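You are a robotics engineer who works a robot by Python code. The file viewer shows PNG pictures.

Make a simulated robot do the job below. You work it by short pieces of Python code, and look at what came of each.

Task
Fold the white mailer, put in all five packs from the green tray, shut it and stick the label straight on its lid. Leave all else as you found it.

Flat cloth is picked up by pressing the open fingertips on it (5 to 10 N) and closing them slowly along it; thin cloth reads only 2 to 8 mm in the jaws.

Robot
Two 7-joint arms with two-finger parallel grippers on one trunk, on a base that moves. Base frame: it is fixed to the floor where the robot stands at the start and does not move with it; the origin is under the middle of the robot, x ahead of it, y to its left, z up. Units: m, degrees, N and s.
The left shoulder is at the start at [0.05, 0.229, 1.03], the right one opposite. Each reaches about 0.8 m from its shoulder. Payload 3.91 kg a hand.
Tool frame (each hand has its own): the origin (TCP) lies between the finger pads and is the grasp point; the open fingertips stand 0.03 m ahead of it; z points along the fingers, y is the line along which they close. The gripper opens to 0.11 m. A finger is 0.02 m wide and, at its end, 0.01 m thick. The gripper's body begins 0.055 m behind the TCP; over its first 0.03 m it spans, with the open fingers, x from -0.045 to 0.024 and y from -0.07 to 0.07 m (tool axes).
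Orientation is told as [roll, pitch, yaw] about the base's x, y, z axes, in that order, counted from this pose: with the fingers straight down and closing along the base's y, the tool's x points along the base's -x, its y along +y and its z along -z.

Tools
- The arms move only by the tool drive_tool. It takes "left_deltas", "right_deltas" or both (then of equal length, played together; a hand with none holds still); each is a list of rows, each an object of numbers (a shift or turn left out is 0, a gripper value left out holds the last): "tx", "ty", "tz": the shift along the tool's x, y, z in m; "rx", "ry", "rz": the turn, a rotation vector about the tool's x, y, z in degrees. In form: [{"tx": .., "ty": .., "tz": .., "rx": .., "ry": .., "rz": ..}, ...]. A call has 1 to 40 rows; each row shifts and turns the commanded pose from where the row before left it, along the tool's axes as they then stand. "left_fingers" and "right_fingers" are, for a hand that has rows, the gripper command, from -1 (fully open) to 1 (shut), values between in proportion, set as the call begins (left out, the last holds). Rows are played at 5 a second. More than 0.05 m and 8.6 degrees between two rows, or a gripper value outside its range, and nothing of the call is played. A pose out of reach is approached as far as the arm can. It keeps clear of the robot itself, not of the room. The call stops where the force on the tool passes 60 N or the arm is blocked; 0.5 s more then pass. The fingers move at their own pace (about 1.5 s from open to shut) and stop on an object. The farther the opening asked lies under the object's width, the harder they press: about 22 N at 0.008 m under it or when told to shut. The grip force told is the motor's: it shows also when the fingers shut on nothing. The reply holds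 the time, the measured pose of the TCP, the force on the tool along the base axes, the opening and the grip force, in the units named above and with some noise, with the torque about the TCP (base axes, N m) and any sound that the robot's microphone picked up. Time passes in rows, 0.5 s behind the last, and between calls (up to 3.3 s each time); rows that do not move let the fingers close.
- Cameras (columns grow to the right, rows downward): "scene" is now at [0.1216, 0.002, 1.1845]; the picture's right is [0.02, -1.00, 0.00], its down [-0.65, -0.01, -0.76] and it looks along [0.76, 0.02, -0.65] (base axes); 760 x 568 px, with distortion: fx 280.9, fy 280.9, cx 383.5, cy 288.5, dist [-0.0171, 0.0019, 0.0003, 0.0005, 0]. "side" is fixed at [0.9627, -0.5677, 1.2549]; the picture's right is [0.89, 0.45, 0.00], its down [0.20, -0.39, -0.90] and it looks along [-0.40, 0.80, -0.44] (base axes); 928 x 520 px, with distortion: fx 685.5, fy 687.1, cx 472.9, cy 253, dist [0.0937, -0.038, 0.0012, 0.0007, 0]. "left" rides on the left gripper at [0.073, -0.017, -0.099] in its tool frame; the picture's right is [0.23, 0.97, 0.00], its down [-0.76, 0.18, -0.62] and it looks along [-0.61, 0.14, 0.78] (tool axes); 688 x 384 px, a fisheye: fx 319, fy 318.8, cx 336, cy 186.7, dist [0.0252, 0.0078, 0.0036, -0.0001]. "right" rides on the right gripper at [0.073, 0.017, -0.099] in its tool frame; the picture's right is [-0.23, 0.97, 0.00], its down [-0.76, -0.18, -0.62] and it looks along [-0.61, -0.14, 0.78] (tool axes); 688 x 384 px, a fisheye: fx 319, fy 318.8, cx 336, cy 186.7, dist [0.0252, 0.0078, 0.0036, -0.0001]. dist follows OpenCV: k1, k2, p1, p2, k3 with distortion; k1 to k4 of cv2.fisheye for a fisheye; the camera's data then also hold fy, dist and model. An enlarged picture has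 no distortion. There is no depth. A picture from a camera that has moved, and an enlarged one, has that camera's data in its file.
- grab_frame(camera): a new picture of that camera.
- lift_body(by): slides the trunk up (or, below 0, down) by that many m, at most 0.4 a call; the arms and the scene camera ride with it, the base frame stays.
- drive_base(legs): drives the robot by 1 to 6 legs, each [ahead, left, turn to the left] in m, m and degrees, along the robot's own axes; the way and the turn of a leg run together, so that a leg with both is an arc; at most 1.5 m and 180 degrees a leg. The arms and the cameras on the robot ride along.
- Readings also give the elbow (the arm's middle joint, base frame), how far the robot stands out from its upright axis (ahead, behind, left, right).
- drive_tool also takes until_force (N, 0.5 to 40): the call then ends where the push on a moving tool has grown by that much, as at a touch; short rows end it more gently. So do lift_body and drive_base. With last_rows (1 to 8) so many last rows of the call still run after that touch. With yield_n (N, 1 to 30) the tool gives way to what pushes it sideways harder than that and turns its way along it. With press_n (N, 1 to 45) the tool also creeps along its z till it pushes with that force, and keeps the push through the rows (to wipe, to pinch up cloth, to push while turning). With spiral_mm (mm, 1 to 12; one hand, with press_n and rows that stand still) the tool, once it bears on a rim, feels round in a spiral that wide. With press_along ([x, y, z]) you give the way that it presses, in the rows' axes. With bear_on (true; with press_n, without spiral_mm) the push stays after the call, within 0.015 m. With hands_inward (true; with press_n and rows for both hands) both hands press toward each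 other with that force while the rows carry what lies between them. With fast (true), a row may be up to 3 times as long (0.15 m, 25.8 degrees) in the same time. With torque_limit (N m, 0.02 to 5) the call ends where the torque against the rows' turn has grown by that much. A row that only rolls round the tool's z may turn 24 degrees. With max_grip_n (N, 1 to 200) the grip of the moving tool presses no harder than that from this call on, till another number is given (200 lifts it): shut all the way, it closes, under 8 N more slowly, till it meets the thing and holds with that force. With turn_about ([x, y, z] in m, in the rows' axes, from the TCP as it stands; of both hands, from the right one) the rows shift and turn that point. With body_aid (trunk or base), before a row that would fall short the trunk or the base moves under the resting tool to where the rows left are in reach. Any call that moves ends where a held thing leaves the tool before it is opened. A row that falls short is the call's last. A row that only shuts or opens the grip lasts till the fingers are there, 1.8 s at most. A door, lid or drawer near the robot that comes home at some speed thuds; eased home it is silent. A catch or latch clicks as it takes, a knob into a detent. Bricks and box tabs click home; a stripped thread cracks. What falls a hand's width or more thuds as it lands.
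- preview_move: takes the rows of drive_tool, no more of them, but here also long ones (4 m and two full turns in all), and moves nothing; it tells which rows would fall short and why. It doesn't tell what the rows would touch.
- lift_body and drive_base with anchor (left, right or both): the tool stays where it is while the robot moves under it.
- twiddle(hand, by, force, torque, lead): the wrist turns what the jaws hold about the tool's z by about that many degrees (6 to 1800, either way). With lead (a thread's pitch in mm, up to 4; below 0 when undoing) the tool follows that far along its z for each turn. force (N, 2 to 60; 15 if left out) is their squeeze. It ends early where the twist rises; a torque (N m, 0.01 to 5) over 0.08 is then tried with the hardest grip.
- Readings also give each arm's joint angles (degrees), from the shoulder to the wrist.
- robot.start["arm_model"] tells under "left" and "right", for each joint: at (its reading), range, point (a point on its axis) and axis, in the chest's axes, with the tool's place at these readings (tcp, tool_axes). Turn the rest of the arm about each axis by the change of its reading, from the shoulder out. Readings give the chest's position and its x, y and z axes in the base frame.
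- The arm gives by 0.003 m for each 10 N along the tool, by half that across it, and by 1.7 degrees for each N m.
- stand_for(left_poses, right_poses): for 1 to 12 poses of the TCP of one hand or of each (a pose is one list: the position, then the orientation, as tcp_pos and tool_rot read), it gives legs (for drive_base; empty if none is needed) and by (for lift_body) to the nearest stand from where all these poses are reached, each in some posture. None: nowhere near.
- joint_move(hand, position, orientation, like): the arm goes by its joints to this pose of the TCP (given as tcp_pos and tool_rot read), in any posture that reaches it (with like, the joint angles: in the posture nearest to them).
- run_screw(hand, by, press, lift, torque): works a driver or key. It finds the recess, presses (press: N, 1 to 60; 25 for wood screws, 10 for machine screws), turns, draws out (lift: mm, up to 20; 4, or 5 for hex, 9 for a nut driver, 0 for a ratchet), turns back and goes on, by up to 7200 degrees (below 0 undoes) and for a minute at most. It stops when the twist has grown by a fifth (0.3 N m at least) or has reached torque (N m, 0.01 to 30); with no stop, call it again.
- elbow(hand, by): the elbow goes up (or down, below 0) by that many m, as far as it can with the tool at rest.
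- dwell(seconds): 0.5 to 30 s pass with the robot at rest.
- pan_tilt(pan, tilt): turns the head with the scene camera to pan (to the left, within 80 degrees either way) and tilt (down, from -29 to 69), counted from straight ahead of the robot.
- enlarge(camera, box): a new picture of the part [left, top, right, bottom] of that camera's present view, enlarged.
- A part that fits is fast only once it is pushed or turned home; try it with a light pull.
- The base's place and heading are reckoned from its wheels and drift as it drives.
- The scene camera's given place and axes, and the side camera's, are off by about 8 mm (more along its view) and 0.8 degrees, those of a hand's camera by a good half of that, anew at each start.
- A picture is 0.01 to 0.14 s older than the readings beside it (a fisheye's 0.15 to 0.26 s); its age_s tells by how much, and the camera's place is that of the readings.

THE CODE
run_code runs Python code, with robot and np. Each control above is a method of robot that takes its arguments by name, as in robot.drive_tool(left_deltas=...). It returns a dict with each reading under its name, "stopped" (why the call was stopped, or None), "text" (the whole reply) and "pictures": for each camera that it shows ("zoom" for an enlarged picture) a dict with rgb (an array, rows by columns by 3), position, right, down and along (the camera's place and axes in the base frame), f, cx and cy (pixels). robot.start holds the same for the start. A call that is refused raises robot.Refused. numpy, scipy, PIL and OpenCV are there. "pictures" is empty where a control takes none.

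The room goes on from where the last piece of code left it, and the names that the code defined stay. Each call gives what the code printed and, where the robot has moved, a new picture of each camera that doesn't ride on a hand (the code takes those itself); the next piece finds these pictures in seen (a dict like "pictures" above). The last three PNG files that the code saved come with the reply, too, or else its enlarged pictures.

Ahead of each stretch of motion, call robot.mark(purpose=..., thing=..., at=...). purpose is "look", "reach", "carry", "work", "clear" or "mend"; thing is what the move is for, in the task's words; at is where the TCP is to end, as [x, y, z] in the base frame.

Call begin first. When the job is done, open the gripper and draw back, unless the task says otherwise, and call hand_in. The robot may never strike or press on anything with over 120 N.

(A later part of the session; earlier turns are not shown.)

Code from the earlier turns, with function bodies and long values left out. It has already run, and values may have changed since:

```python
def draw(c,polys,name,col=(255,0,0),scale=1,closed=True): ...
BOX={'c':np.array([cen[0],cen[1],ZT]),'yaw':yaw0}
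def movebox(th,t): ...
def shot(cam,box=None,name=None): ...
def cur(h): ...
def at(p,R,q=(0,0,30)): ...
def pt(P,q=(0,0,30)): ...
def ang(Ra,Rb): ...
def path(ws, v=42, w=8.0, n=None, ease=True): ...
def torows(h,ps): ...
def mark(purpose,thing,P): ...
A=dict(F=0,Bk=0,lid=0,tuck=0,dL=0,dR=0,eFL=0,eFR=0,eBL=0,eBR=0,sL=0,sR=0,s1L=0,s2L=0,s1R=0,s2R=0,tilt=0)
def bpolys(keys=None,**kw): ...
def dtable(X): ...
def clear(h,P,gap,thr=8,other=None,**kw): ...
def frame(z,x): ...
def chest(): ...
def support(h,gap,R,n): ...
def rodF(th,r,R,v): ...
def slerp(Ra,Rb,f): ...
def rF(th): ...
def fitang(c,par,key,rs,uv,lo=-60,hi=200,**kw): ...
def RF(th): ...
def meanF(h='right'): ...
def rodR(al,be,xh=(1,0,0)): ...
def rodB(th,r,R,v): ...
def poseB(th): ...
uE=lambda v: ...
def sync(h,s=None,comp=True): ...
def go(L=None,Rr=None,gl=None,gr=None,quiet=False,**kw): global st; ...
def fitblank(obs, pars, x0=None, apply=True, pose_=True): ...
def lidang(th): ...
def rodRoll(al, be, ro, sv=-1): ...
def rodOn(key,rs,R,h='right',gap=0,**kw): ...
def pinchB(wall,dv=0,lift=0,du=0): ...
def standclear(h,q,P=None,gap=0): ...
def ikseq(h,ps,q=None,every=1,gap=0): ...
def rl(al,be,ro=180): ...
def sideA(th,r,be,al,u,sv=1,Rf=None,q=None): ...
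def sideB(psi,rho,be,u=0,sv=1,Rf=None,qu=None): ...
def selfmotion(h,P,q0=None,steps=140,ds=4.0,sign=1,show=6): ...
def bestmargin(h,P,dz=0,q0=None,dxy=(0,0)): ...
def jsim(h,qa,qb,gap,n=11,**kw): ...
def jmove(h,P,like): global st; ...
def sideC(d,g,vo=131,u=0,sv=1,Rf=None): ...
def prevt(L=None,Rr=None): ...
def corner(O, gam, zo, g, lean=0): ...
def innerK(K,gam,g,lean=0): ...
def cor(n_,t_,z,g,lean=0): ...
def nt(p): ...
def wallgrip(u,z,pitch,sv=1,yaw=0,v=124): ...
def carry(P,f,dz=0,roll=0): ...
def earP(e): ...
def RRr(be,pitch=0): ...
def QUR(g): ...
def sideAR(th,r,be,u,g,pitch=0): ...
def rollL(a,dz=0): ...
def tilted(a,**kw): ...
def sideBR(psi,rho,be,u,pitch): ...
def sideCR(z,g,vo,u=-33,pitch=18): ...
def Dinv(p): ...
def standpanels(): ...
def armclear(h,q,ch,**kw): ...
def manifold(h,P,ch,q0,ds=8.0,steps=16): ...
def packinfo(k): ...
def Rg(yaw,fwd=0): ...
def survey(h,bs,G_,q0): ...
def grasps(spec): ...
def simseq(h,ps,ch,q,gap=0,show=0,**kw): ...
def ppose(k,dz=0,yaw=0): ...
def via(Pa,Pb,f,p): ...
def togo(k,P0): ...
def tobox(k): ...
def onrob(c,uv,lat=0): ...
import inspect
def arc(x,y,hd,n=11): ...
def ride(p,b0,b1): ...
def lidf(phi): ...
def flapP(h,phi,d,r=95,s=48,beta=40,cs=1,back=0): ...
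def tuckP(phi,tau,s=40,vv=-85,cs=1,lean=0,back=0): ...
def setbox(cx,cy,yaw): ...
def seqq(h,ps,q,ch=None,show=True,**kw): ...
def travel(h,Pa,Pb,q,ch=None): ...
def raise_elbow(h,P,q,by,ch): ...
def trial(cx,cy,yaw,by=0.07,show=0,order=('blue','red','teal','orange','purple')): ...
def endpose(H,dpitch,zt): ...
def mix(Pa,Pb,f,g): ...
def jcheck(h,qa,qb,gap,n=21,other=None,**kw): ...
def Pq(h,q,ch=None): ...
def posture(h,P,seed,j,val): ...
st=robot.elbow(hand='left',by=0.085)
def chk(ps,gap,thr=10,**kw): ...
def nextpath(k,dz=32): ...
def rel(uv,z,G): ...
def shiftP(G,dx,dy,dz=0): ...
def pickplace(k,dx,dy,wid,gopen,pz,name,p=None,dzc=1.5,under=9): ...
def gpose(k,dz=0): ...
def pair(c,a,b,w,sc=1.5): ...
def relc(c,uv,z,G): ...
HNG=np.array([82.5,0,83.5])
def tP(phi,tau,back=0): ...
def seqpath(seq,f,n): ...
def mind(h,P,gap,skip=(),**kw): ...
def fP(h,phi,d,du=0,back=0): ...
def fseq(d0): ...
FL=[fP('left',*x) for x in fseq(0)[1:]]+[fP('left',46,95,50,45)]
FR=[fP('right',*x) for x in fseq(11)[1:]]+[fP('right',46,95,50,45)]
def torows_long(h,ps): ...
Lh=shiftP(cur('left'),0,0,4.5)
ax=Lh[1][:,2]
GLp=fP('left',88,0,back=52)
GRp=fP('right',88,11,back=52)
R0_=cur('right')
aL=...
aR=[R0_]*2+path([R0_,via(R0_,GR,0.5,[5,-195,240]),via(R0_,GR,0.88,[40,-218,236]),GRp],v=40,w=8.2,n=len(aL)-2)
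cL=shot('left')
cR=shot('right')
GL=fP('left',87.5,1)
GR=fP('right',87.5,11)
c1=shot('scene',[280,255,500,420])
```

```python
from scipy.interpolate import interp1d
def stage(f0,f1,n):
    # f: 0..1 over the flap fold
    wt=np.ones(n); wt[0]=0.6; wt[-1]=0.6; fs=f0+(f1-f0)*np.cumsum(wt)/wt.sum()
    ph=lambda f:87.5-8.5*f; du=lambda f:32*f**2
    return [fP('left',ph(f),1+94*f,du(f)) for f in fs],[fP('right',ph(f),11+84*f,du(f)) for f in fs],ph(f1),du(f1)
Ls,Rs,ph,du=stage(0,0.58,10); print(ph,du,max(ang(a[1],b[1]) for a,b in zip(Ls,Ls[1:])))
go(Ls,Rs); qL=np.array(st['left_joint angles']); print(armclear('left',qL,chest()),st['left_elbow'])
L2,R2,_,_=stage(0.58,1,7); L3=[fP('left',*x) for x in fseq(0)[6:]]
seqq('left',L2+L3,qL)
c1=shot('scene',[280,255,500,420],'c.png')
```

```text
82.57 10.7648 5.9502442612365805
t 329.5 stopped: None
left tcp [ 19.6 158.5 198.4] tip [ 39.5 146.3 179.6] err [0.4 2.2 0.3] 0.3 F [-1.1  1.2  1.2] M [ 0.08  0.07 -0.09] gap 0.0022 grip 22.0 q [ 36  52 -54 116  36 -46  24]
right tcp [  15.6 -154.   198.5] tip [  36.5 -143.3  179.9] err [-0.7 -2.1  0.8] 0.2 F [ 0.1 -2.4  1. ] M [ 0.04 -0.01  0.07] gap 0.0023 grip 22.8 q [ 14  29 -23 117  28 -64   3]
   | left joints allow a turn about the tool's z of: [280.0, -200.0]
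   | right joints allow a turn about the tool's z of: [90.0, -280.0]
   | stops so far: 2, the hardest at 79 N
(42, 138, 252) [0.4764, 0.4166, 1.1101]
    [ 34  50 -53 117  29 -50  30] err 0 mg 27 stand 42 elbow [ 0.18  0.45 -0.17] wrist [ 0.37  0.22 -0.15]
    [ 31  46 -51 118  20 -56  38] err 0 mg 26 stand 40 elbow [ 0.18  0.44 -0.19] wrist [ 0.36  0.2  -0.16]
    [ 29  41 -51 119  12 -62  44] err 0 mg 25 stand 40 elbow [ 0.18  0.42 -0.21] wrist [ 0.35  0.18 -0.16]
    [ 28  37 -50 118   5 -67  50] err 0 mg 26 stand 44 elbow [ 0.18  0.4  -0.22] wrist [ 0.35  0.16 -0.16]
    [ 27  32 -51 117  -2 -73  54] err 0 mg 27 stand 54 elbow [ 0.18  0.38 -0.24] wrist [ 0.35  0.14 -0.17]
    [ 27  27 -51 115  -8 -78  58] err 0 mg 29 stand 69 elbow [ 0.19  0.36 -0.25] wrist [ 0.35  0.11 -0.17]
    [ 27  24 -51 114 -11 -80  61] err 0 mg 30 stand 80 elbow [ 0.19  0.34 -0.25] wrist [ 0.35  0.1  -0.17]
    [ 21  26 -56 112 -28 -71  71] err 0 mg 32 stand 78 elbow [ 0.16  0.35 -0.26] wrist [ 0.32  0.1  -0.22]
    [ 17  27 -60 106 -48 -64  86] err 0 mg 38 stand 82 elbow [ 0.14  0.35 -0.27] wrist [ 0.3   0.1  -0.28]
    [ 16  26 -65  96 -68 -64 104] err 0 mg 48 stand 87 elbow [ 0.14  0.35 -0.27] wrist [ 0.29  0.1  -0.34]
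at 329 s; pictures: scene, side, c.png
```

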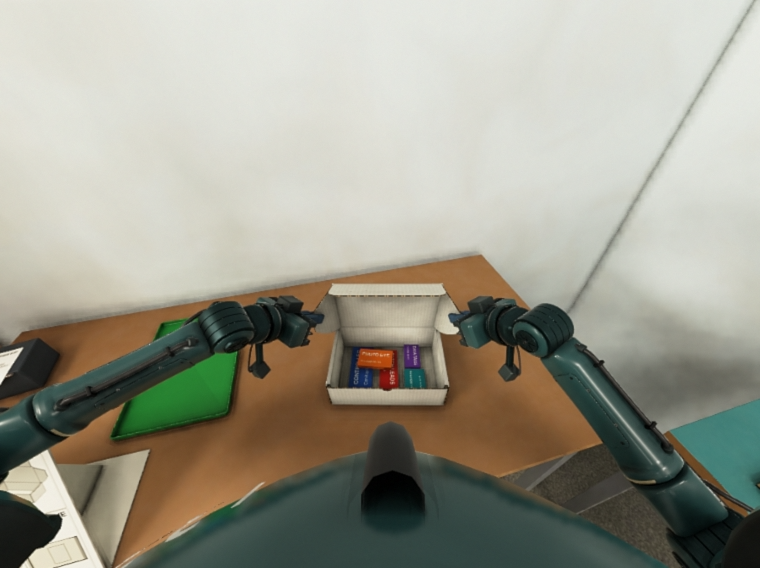

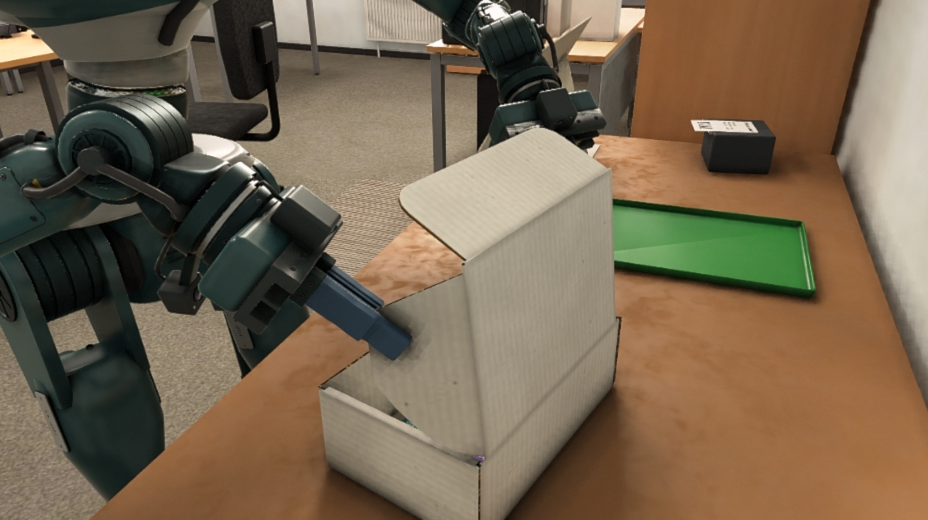

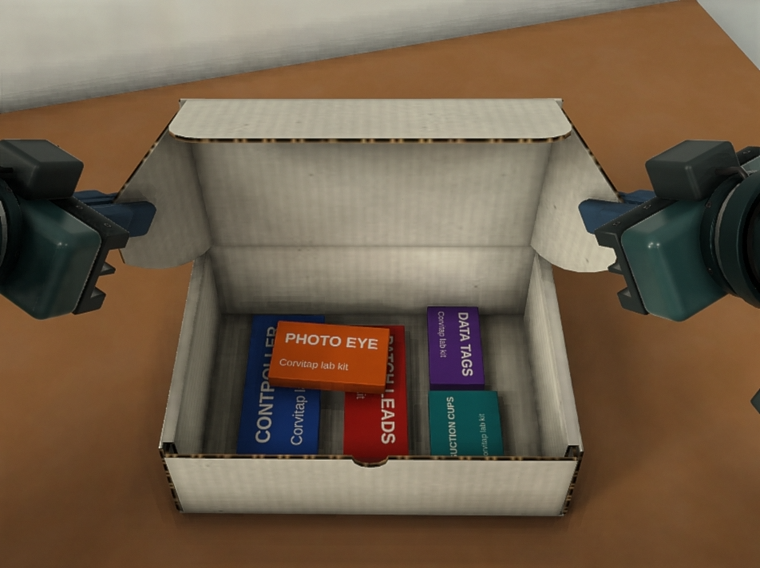

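```python
go(L2,R2); qL=np.array(st['left_joint angles']); print(armclear('left',qL,chest()),st['left_elbow'],st['right_elbow'])
c1=shot('scene',[310,265,465,410],'c.png'); cL=shot('left',None,'a.png'); cR=shot('right',None,'b.png')
```

```text
t 331.5 stopped: None
left tcp [ 21.9 111.2 191. ] tip [ 46.7 113.1 174.2] err [0.6 1.4 0.1] 0.1 F [-0.5 -0.1  0.6] M [-0.02 -0.11 -0.06] gap 0.0022 grip 21.9 q [ 26  24 -50 114 -11 -80  60]
right tcp [  22.3 -110.2  191.3] tip [  47.2 -112.   174.6] err [ 1.  -0.4  0.4] 0.2 F [-0.   0.1  2.7] M [-0.12 -0.09  0.02] gap 0.0023 grip 22.4 q [  9   3 -28 114 -23 -72  33]
   | left joints allow a turn about the tool's z of: [310.0, -90.0]
   | right joints allow a turn about the tool's z of: [10.0, -310.0]
   | stops so far: 2, the hardest at 79 N
(81, 103, 157) [0.4717, 0.2953, 1.0177] [0.3219, -0.2678, 0.9663]
at 332 s; pictures: scene, side, c.png, a.png, b.png
```

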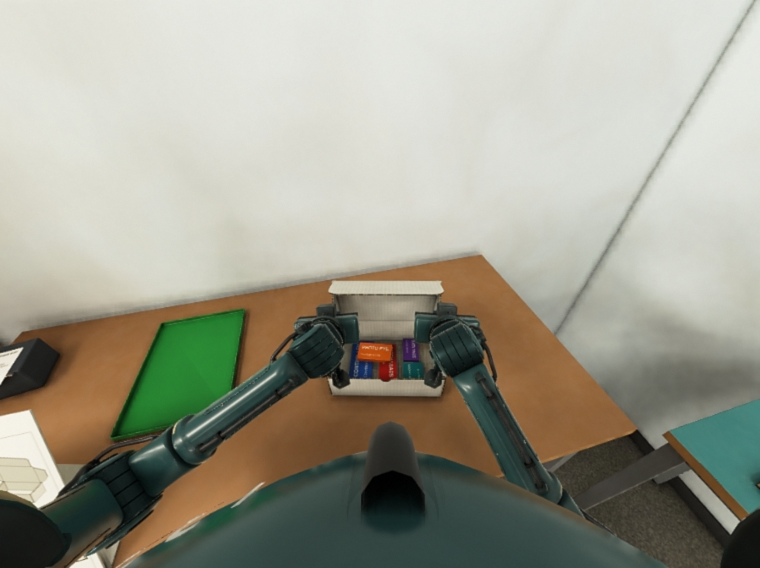

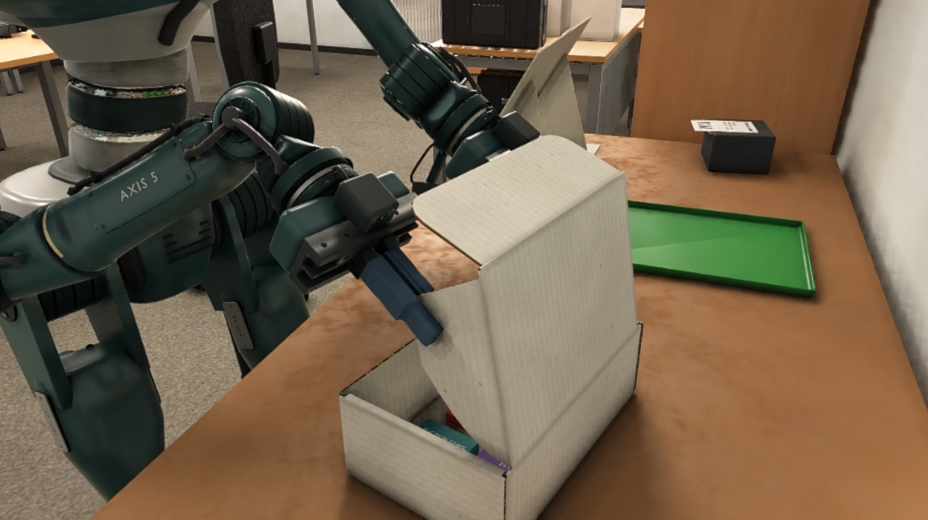

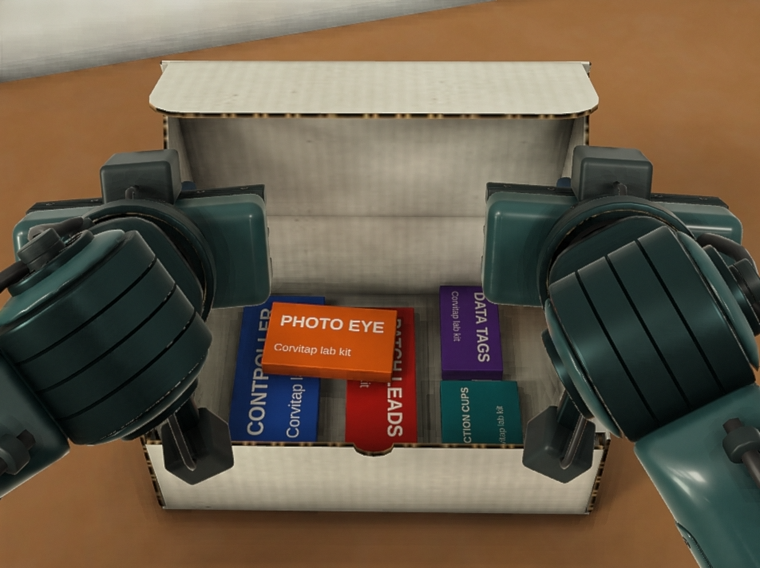

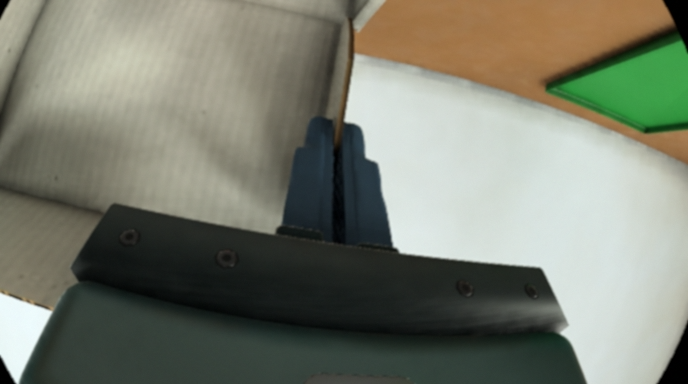

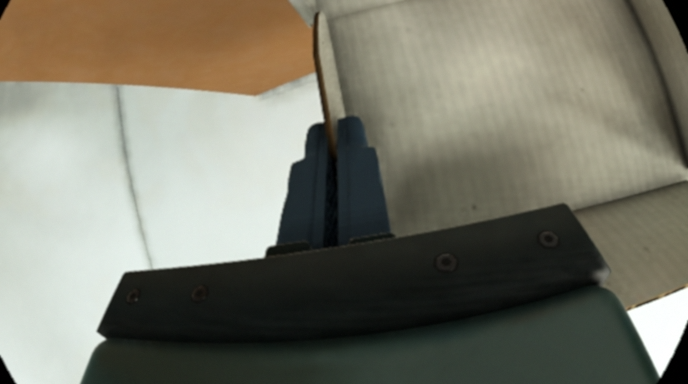

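```python
sq=[(79-33*f,95,32+18*(1-(1-f)**1.5)) for f in np.linspace(0,1,9)[1:]]
Ls=[fP('left',*x) for x in sq]; Rs=[fP('right',*x) for x in sq]
prevt(Ls,Rs); go(Ls,Rs,until_force=8); print(armclear('left',np.array(st['left_joint angles']),chest()),st['left_elbow'],st['right_elbow'])
c1=shot('scene',[310,275,465,410],'c.png'); cL=shot('left',None,'a.png'); cR=shot('right',None,'b.png')
```

```text
preview: every row is in reach
t 334.9 stopped: None
left tcp [ -4.9 110.8 122.9] tip [ 25.  112.5 122.4] err [-0.8  1.   0. ] 0.2 F [0.7 2.4 0.6] M [-0.09 -0.12  0.06] gap 0.0022 grip 22.3 q [ 13  25 -60  96 -70 -61 102]
right tcp [  -4.5 -110.5  123.7] tip [  25.5 -112.5  123.3] err [-0.3 -0.7  0.8] 0.5 F [-1.5 -2.   5.2] M [-0.01 -0.12 -0.07] gap 0.0023 grip 21.9 q [ -6   6 -32  96 -89 -36  96]
   | left joints allow a turn about the tool's z of: [320.0, -70.0]
   | right joints allow a turn about the tool's z of: [70.0, -270.0]
   | stops so far: 2, the hardest at 79 N
(96, 70, 83) [0.4074, 0.3041, 0.9908] [0.2406, -0.2765, 0.9573]
at 335 s; pictures: scene, side, c.png, a.png, b.png
```

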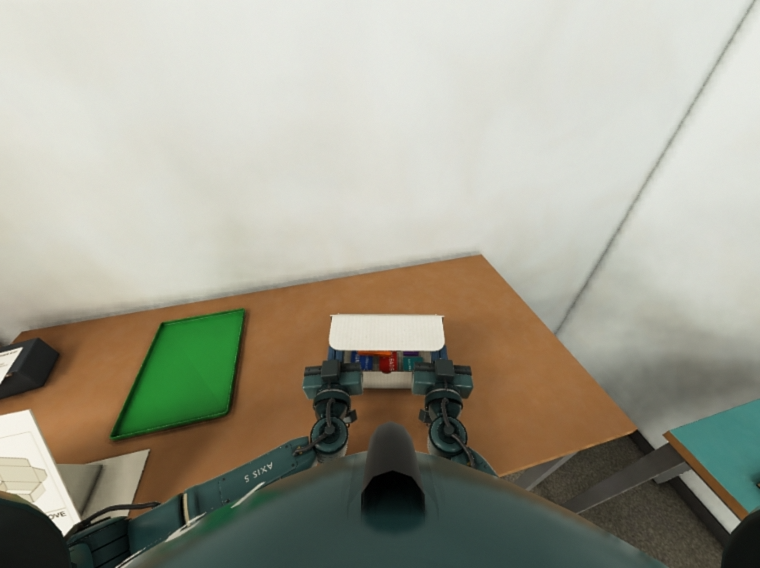

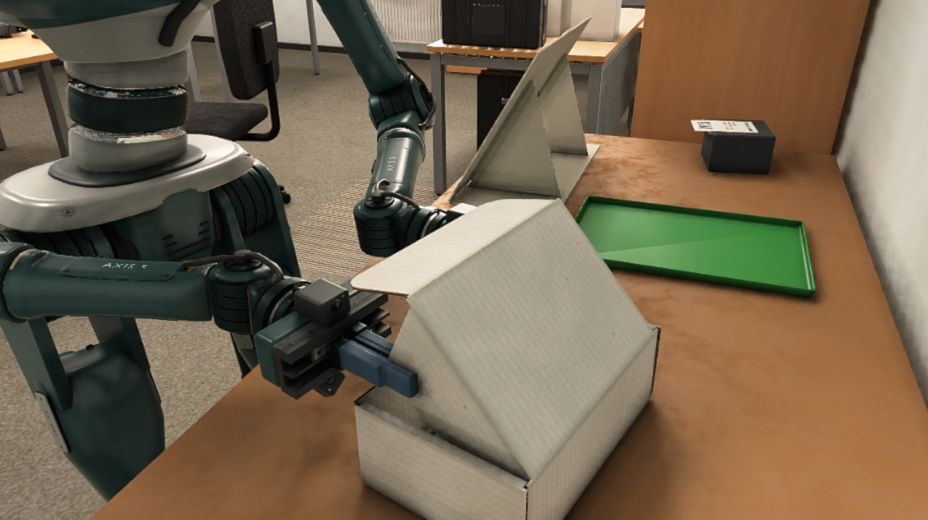

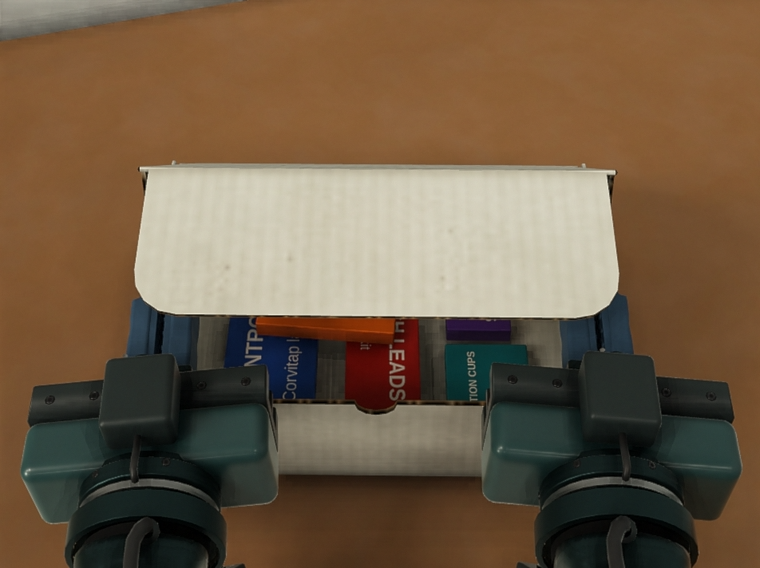

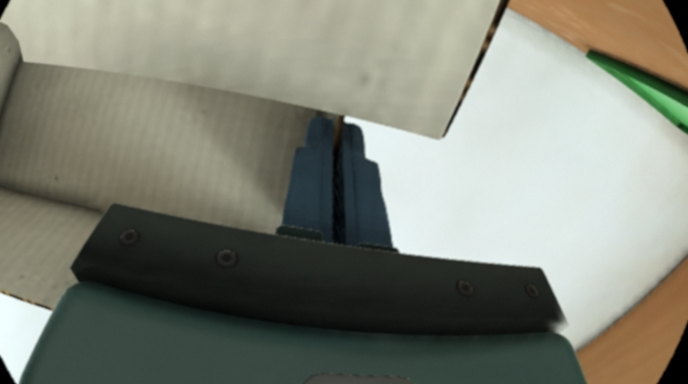

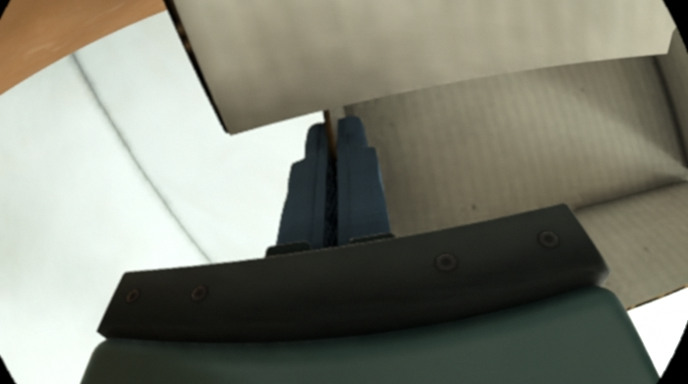

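```python
movebox(0,[50,0]); A.update(lid=45.5,dL=95,dR=95,tuck=58)
c2=shot('side',[330,180,690,520]); 
draw(c1,bpolys(['lid','tuck','F']),'a.png'); draw(c2,bpolys(['lid','dR','tuck','Bk','sR']),'b.png')
```

```text
at 335 s; pictures: a.png, b.png
```

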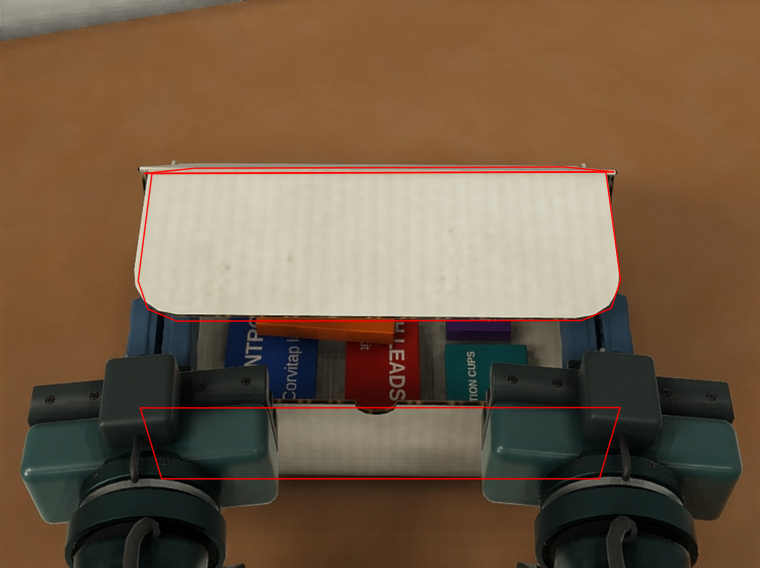

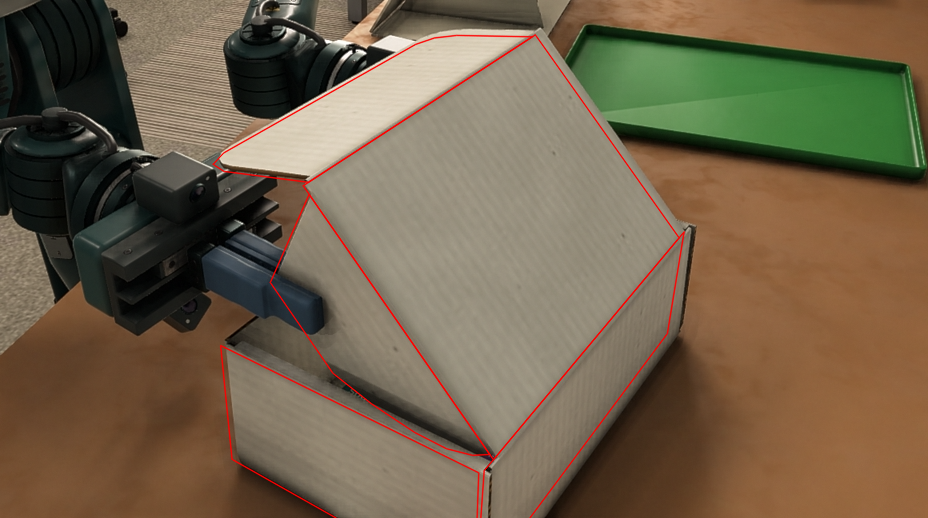

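```python
movebox(0,[2.3,1.0]); cz=shot('side',[400,400,560,500],'a.png')
def Rh(yaw,el): return Rg(yaw,90-el)
print(np.round(Rh(0,0),2)); print(np.round(cur('left')[1],2))
def pushP(phi,tau,s=48,v=22,off=0,R=None):
    R=Rh(35,12) if R is None else R; er,n=lidf(phi); t=np.radians(tau); et=np.cos(t)*er+np.sin(t)*n; no=np.sin(t)*er-np.cos(t)*n
    sy=np.sign(R[:,1]@[1,0,0])
    return at(HNG+158*er+s*et+(4.5+off)*no+[0,v,0],R,(7,7*sy,27))
RLh=Rh(-15,15)
def holdP(dz=0,u=-75,vin=119.5):
    sy=np.sign(RLh[:,1]@[0,-1,0]); return at([u,vin+1.3,85.5+dz],RLh,(10,10*sy,30))
L0,R0_=cur('left'),cur('right'); Hh=holdP(16); PH=pushP(47,58,off=20)
print(np.round(pt(Hh)),np.round(pt(PH)),np.round(pt(L0)),np.round(pt(R0_)))
wl=[L0,via(L0,Hh,0.3,[-68,114,121]),Hh]
wr=[R0_,via(R0_,PH,0.15,[-70,-114,124]),via(R0_,PH,0.45,[-78,-152,150]),via(R0_,PH,0.65,[-80,-150,200]),via(R0_,PH,0.8,[-80,-105,216]),PH]
aR=path(wr,v=36); aL=path(wl,v=22,n=6)
kw=dict(lid=45.5,dL=89,dR=89)
for P in aL: print('L',np.round(pt(P)),mind('left',P,22,**kw))
for P in aR: print('R',np.round(pt(P)),mind('right',P,22,**kw))
qL=np.array(st['left_joint angles']); qR=np.array(st['right_joint angles'])
seqq('left',aL[1::2]+[holdP()],qL); o=seqq('right',aR,qR)
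sqT=[(46,58),(45,75),(43,90),(38,101),(30,103),(22,101)]
seqq('right',[pushP(*x) for x in sqT],o[-1])
for ph,ta in sqT: print(ph,ta,clear('right',pushP(ph,ta),0,thr=12,other=(holdP(),0),lid=91.5-ph,tuck=ta,dL=89,dR=89),clear('left',holdP(),0,thr=8,lid=91.5-ph,tuck=ta,dL=89,dR=89))
```

```text
[[-0.  0.  1.]
 [ 0.  1.  0.]
 [-1.  0. -0.]]
[[-0.02 -0.06  1.  ]
 [-0.06  1.    0.06]
 [-1.   -0.06 -0.02]]
[-70. 130. 111.] [-77.  30. 220.] [-26. 111. 122.] [ -26. -113.  122.]
L [-36. 110. 122.] (np.float64(1.6), 'f+/dL')
L [-54. 111. 122.] (np.float64(3.2), 'f+/dL')
L [-68. 114. 121.] (np.float64(10.5), 'f+/dL')
L [-69. 118. 118.] (np.float64(12.5), 'f+/dL')
L [-69. 126. 113.] (np.float64(10.7), 'f-/dL')
L [-70. 130. 111.] (np.float64(11.8), 'f-/dL')
R [ -45. -112.  122.] (np.float64(3.9), 'f-/dR')
R [ -72. -116.  125.] (np.float64(14.5), 'f-/dR')
R [ -76. -142.  138.] (np.float64(22.4), 'f+/dR')
R [ -79. -152.  164.] (np.float64(21.7), 'f+/tuck')
R [ -80. -150.  197.] (np.float64(19.7), 'f+/tuck')
R [ -80. -123.  213.] (np.float64(17.1), 'f+/tuck')
R [-80. -89. 217.] (np.float64(17.7), 'f-/tuck')
R [-79. -54. 219.] (np.float64(19.3), 'f-/tuck')
R [-78. -20. 220.] (np.float64(20.0), 'f-/tuck')
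R [-78.  15. 220.] (np.float64(20.1), 'f-/tuck')
R [-77.  30. 220.] (np.float64(19.9), 'f-/tuck')
    [ 10  28 -62 102 -69 -61 100] err 0 mg 42 stand 93 elbow [ 0.11  0.36 -0.27] wrist [ 0.26  0.11 -0.33]
    [ 11  38 -63 110 -59 -54  95] err 0 mg 34 stand 80 elbow [ 0.11  0.4  -0.25] wrist [ 0.25  0.15 -0.31]
    [ 14  45 -64 113 -49 -45  92] err 0 mg 31 stand 73 elbow [ 0.11  0.44 -0.22] wrist [ 0.26  0.19 -0.3 ]
    [ 13  44 -64 110 -52 -44  95] err 0 mg 34 stand 74 elbow [ 0.11  0.43 -0.23] wrist [ 0.26  0.19 -0.32]
    [ -9   9 -32 100 -88 -34  95] err 0 mg 32 stand  elbow [ 0.02 -0.26 -0.31] wrist [ 0.27 -0.1  -0.34]
    [-13  14 -32 106 -84 -30  92] err 0 mg 37 stand  elbow [-0.   -0.29 -0.3 ] wrist [ 0.24 -0.13 -0.33]
    [-14  25 -31 113 -71 -26  87] err 0 mg 31 stand  elbow [-0.   -0.35 -0.28] wrist [ 0.24 -0.18 -0.31]
    [-10  37 -33 119 -56 -27  82] err 0 mg 25 stand  elbow [ 0.02 -0.41 -0.25] wrist [ 0.25 -0.21 -0.28]
    [ -5  46 -37 125 -43 -29  77] err 0 mg 19 stand  elbow [ 0.05 -0.44 -0.22] wrist [ 0.25 -0.23 -0.24]
    [  3  49 -43 128 -33 -31  71] err 0 mg 16 stand  elbow [ 0.08 -0.45 -0.21] wrist [ 0.26 -0.21 -0.22]
    [  9  46 -49 128 -28 -34  66] err 0 mg 16 stand  elbow [ 0.1  -0.44 -0.22] wrist [ 0.27 -0.19 -0.21]
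    [ 14  41 -53 126 -25 -37  61] err 0 mg 18 stand  elbow [ 0.12 -0.42 -0.23] wrist [ 0.27 -0.16 -0.21]
    [ 18  36 -57 125 -23 -39  58] err 0 mg 19 stand  elbow [ 0.14 -0.4  -0.24] wrist [ 0.27 -0.13 -0.21]
    [ 21  31 -60 122 -21 -41  55] err 0 mg 22 stand  elbow [ 0.16 -0.37 -0.25] wrist [ 0.28 -0.1  -0.2 ]
    [ 22  29 -61 121 -20 -42  54] err 0 mg 23 stand  elbow [ 0.17 -0.36 -0.26] wrist [ 0.28 -0.09 -0.2 ]
    [ 20  28 -61 117 -24 -38  56] err 0 mg 27 stand  elbow [ 0.16 -0.36 -0.26] wrist [ 0.28 -0.09 -0.22]
    [ 18  28 -61 114 -26 -35  57] err 0 mg 30 stand  elbow [ 0.15 -0.36 -0.27] wrist [ 0.29 -0.09 -0.24]
    [ 17  27 -60 111 -29 -33  58] err 0 mg 33 stand  elbow [ 0.14 -0.35 -0.27] wrist [ 0.29 -0.09 -0.26]
    [ 15  26 -59 108 -32 -29  60] err 0 mg 36 stand  elbow [ 0.13 -0.35 -0.27] wrist [ 0.29 -0.09 -0.28]
    [ 11  24 -57 105 -37 -25  62] err 0 mg 39 stand  elbow [ 0.12 -0.34 -0.28] wrist [ 0.29 -0.09 -0.3 ]
    [  8  22 -54 101 -43 -21  64] err 0 mg 43 stand  elbow [ 0.1  -0.33 -0.29] wrist [ 0.28 -0.09 -0.32]
46 58 ['f-/tuck 0', 'f+/tuck 0'] ['f-/F 4', 'f-/eFL 4', 'f-/sL 2', 'f-/stL 0', 'f-/inL 2', 'f+/eFL 6', 'f+/sL 2', 'f+/stL 3']
45 75 ['f-/tuck 0', 'f+/tuck 1'] ['f-/F 4', 'f-/eFL 4', 'f-/sL 2', 'f-/stL 0', 'f-/inL 2', 'f+/eFL 6', 'f+/sL 2', 'f+/stL 3']
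43 90 ['f-/tuck 0', 'f+/tuck 3'] ['f-/F 4', 'f-/eFL 4', 'f-/sL 2', 'f-/stL 0', 'f-/inL 2', 'f+/eFL 6', 'f+/sL 2', 'f+/stL 3']
38 101 ['f-/tuck 0', 'f+/tuck 4'] ['f-/F 4', 'f-/eFL 4', 'f-/dL 7', 'f-/sL 2', 'f-/stL 0', 'f-/inL 2', 'f+/eFL 6', 'f+/sL 2', 'f+/stL 3']
30 103 ['f-/tuck 0', 'f+/tuck 5'] ['f-/F 4', 'f-/eFL 4', 'f-/tuck 8', 'f-/sL 2', 'f-/stL 0', 'f-/inL 2', 'f+/eFL 6', 'f+/sL 2', 'f+/stL 3']
22 101 ['f-/F 10', 'f-/tuck 0', 'f+/F 9', 'f+/tuck 5'] ['f-/F 4', 'f-/eFL 4', 'f-/tuck 7', 'f-/sL 2', 'f-/stL 0', 'f-/inL 2', 'f+/eFL 6', 'f+/sL 2', 'f+/stL 3']
at 335 s; pictures: a.png
```

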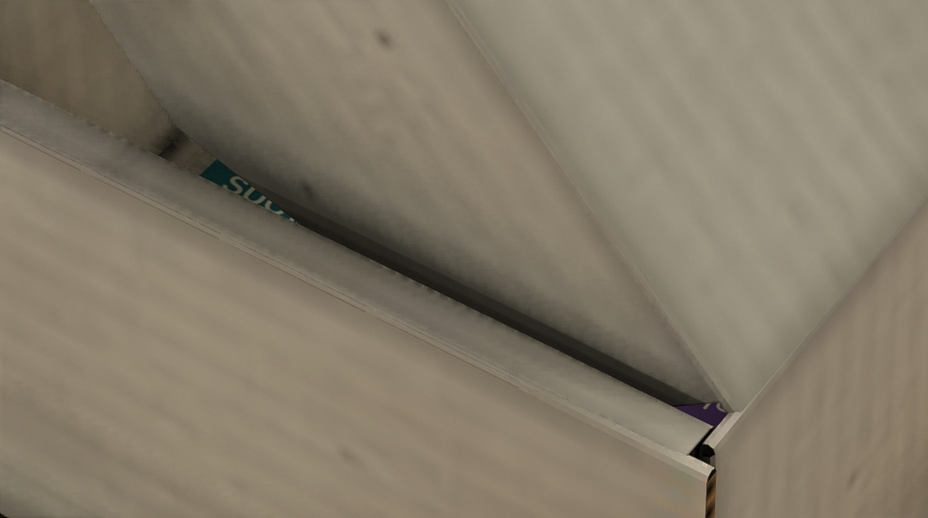

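```python
PS=via(R0_,PH,0.65,[-80,-150,200])
aR=[R0_]+path([R0_,via(R0_,PH,0.15,[-70,-114,124]),via(R0_,PH,0.45,[-78,-152,150]),PS],v=30); aL=[L0]+path(wl,v=22,n=len(aR)-1)
print(len(aR)); mark('clear','dust flaps of the mailer',Hh); go(aL,aR,22,22)
c1=shot('scene',[310,275,465,410]); draw(c1,bpolys(['lid','tuck','F','stL','stR'],dL=89,dR=89),'a.png')
c2=shot('side',[330,180,690,520]); draw(c2,bpolys(['lid','dR','tuck','Bk','sR'],dL=89,dR=89),'b.png')
```

```text
8
t 338.2 stopped: None
left tcp [-99.6 138.3 119.4] tip [-71.7 130.8 111.4] err [-1.7  1.   0.5] 0.4 F [0.3 0.2 0.5] M [-0.    0.03 -0.02] gap 0.0223 grip 0.2 q [ 12  45 -62 114 -48 -44  90]
right tcp [-108.2 -160.9  204.4] tip [ -80.5 -150.2  200.1] err [-0.6 -0.   0.3] 0.5 F [-0.1  0.4 -0.4] M [-0.01 -0.02 -0.01] gap 0.022 grip 0.0 q [ -6  45 -34 126 -38 -28  71]
   | left joints allow a turn about the tool's z of: [310.0, -200.0]
   | right joints allow a turn about the tool's z of: [210.0, -290.0]
   | stops so far: 2, the hardest at 79 N
at 338 s; pictures: scene, side, a.png, b.png
```

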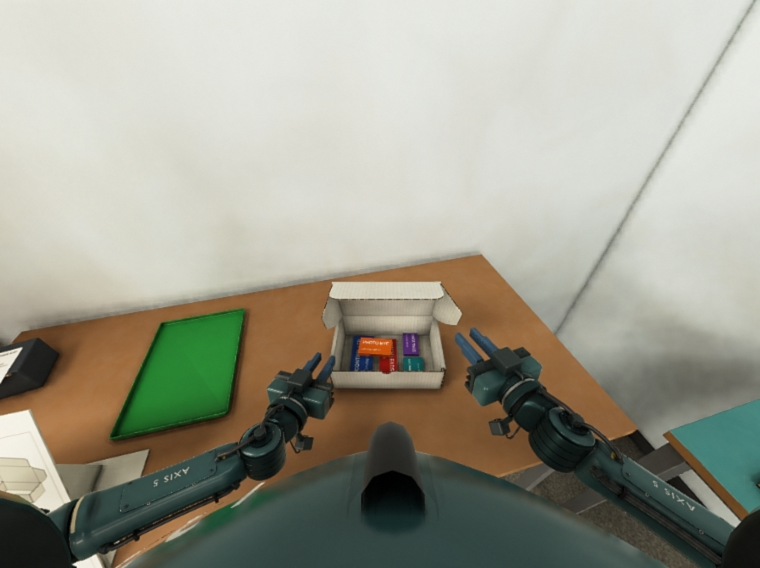

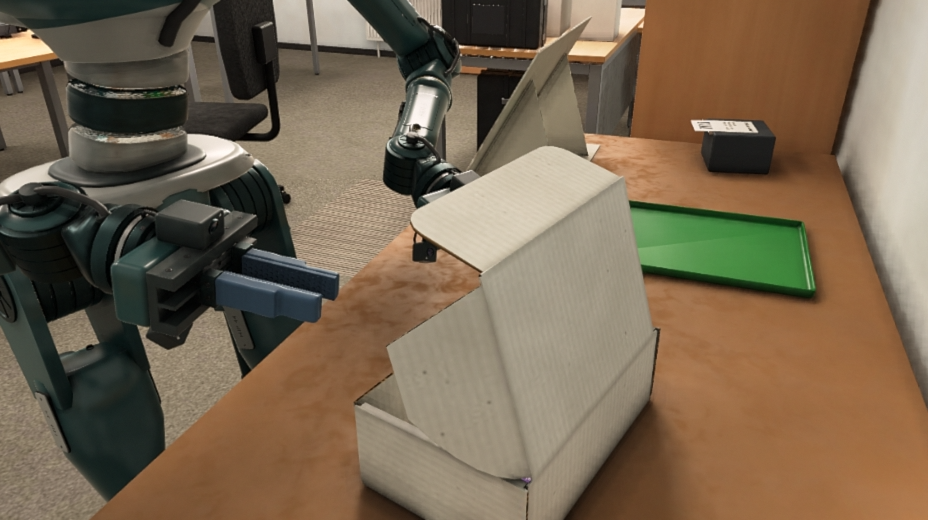

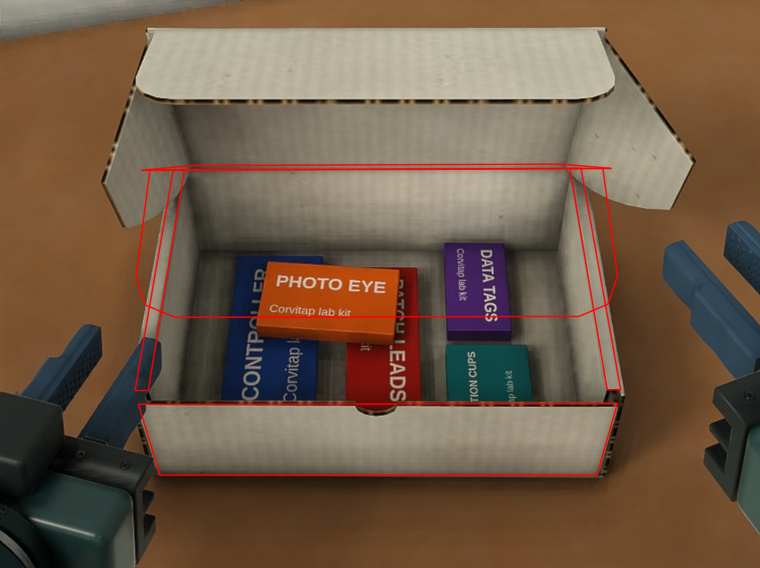

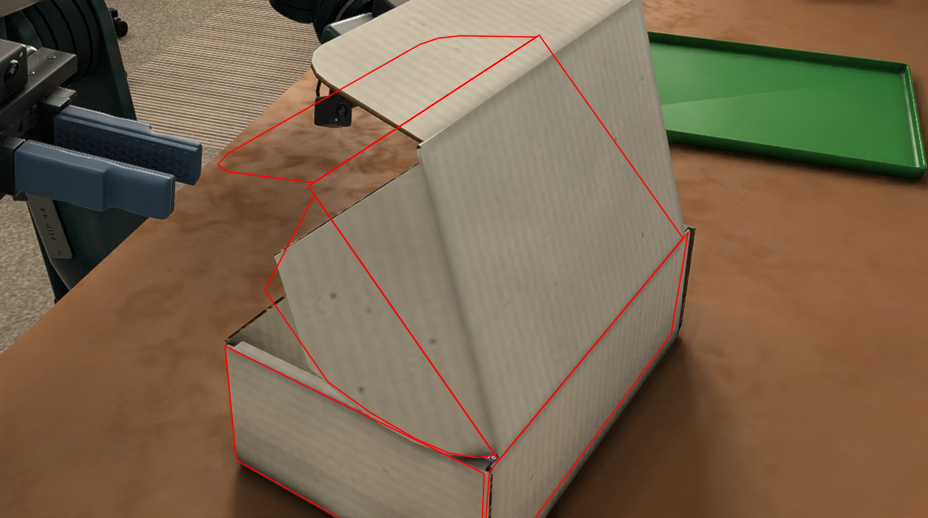

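```python
c2=shot('side',[340,130,700,520],'b.png'); c1=shot('scene',[310,270,470,400],'a.png')
```

```text
at 338 s; pictures: b.png, a.png
```

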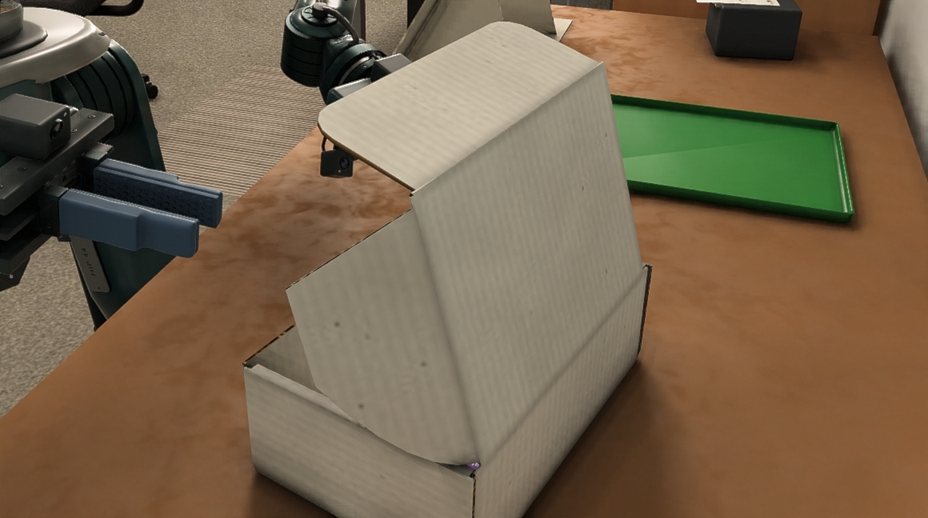

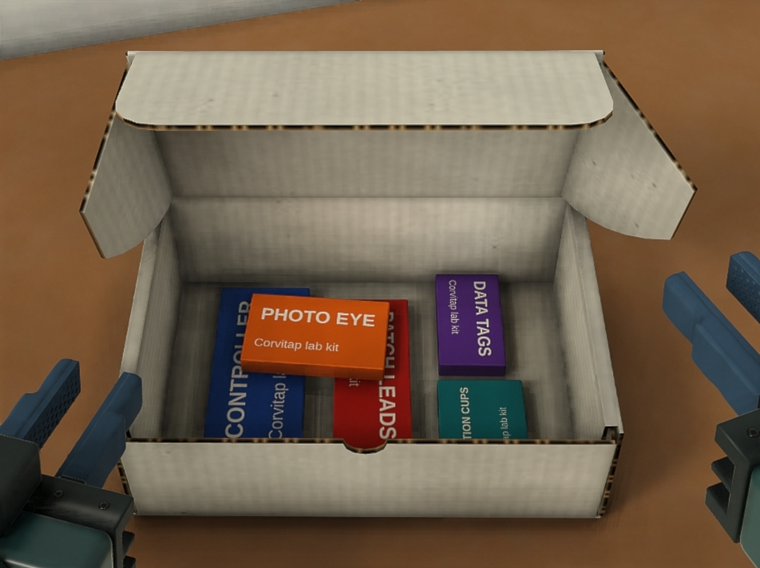

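```python
obs=[(c1,'dL',(128,74),(81,210)),(c1,'dL',(70,74),(102,256)),(c1,'dR',(128,74),(695,190)),(c1,'dR',(70,74),(671,238)),(c1,'tuck',(78,0),(364,128)),(c1,'lid',(158,116),(131,54)),(c1,'lid',(158,-116),(600,53)),
(c1,'F',(82.5,-124.5),(615,440)),(c1,'F',(82.5,0),(365,441)),(c1,'F',(0,-124.5),(600,514)),(c1,'F',(0,124.5),(134,513)),
(c2,'dR',(128,74),(287,290)),(c2,'dR',(70,74),(316,389)),(c2,'lid',(158,-116),(414,195)),(c2,'lid',(158,116),(601,63)),(c2,'tuck',(72,-106),(319,123))]
A.update(lid=18,dL=70,dR=50,tuck=58)
fitblank(obs,['lid','tuck','dL','dR'],pose_=True); print(BOX)
draw(c1,bpolys(['lid','dL','dR','tuck','F','stL','stR']),'a.png'); draw(c2,bpolys(['lid','dR','tuck','Bk','sR']),'b.png')
cz=shot('side',[470,440,560,500],'c.png')
```

```text
[0.3 0.3 0. ] {'lid': 18.9, 'tuck': 56.3, 'dL': 72.6, 'dR': 52.9} res mm [-0.4 -0.2  0.4  0.1 -1.3 -2.2 -1.7 -2.2 -0.5 -1.2 -1.  -0.1 -0.8 -0.9 -0.3  0.1  0.1 -0.3 -3.9  0.2  3.3  0.9 -1.8 -0.4 -0.7 -0.7 -2.1  2.4 -0.4  2.  -3.2
  0.7]
{'c': array([ 0.7712, -0.0865,  0.7998]), 'yaw': np.float64(-7.491371286977975)}
at 338 s; pictures: a.png, b.png, c.png
```

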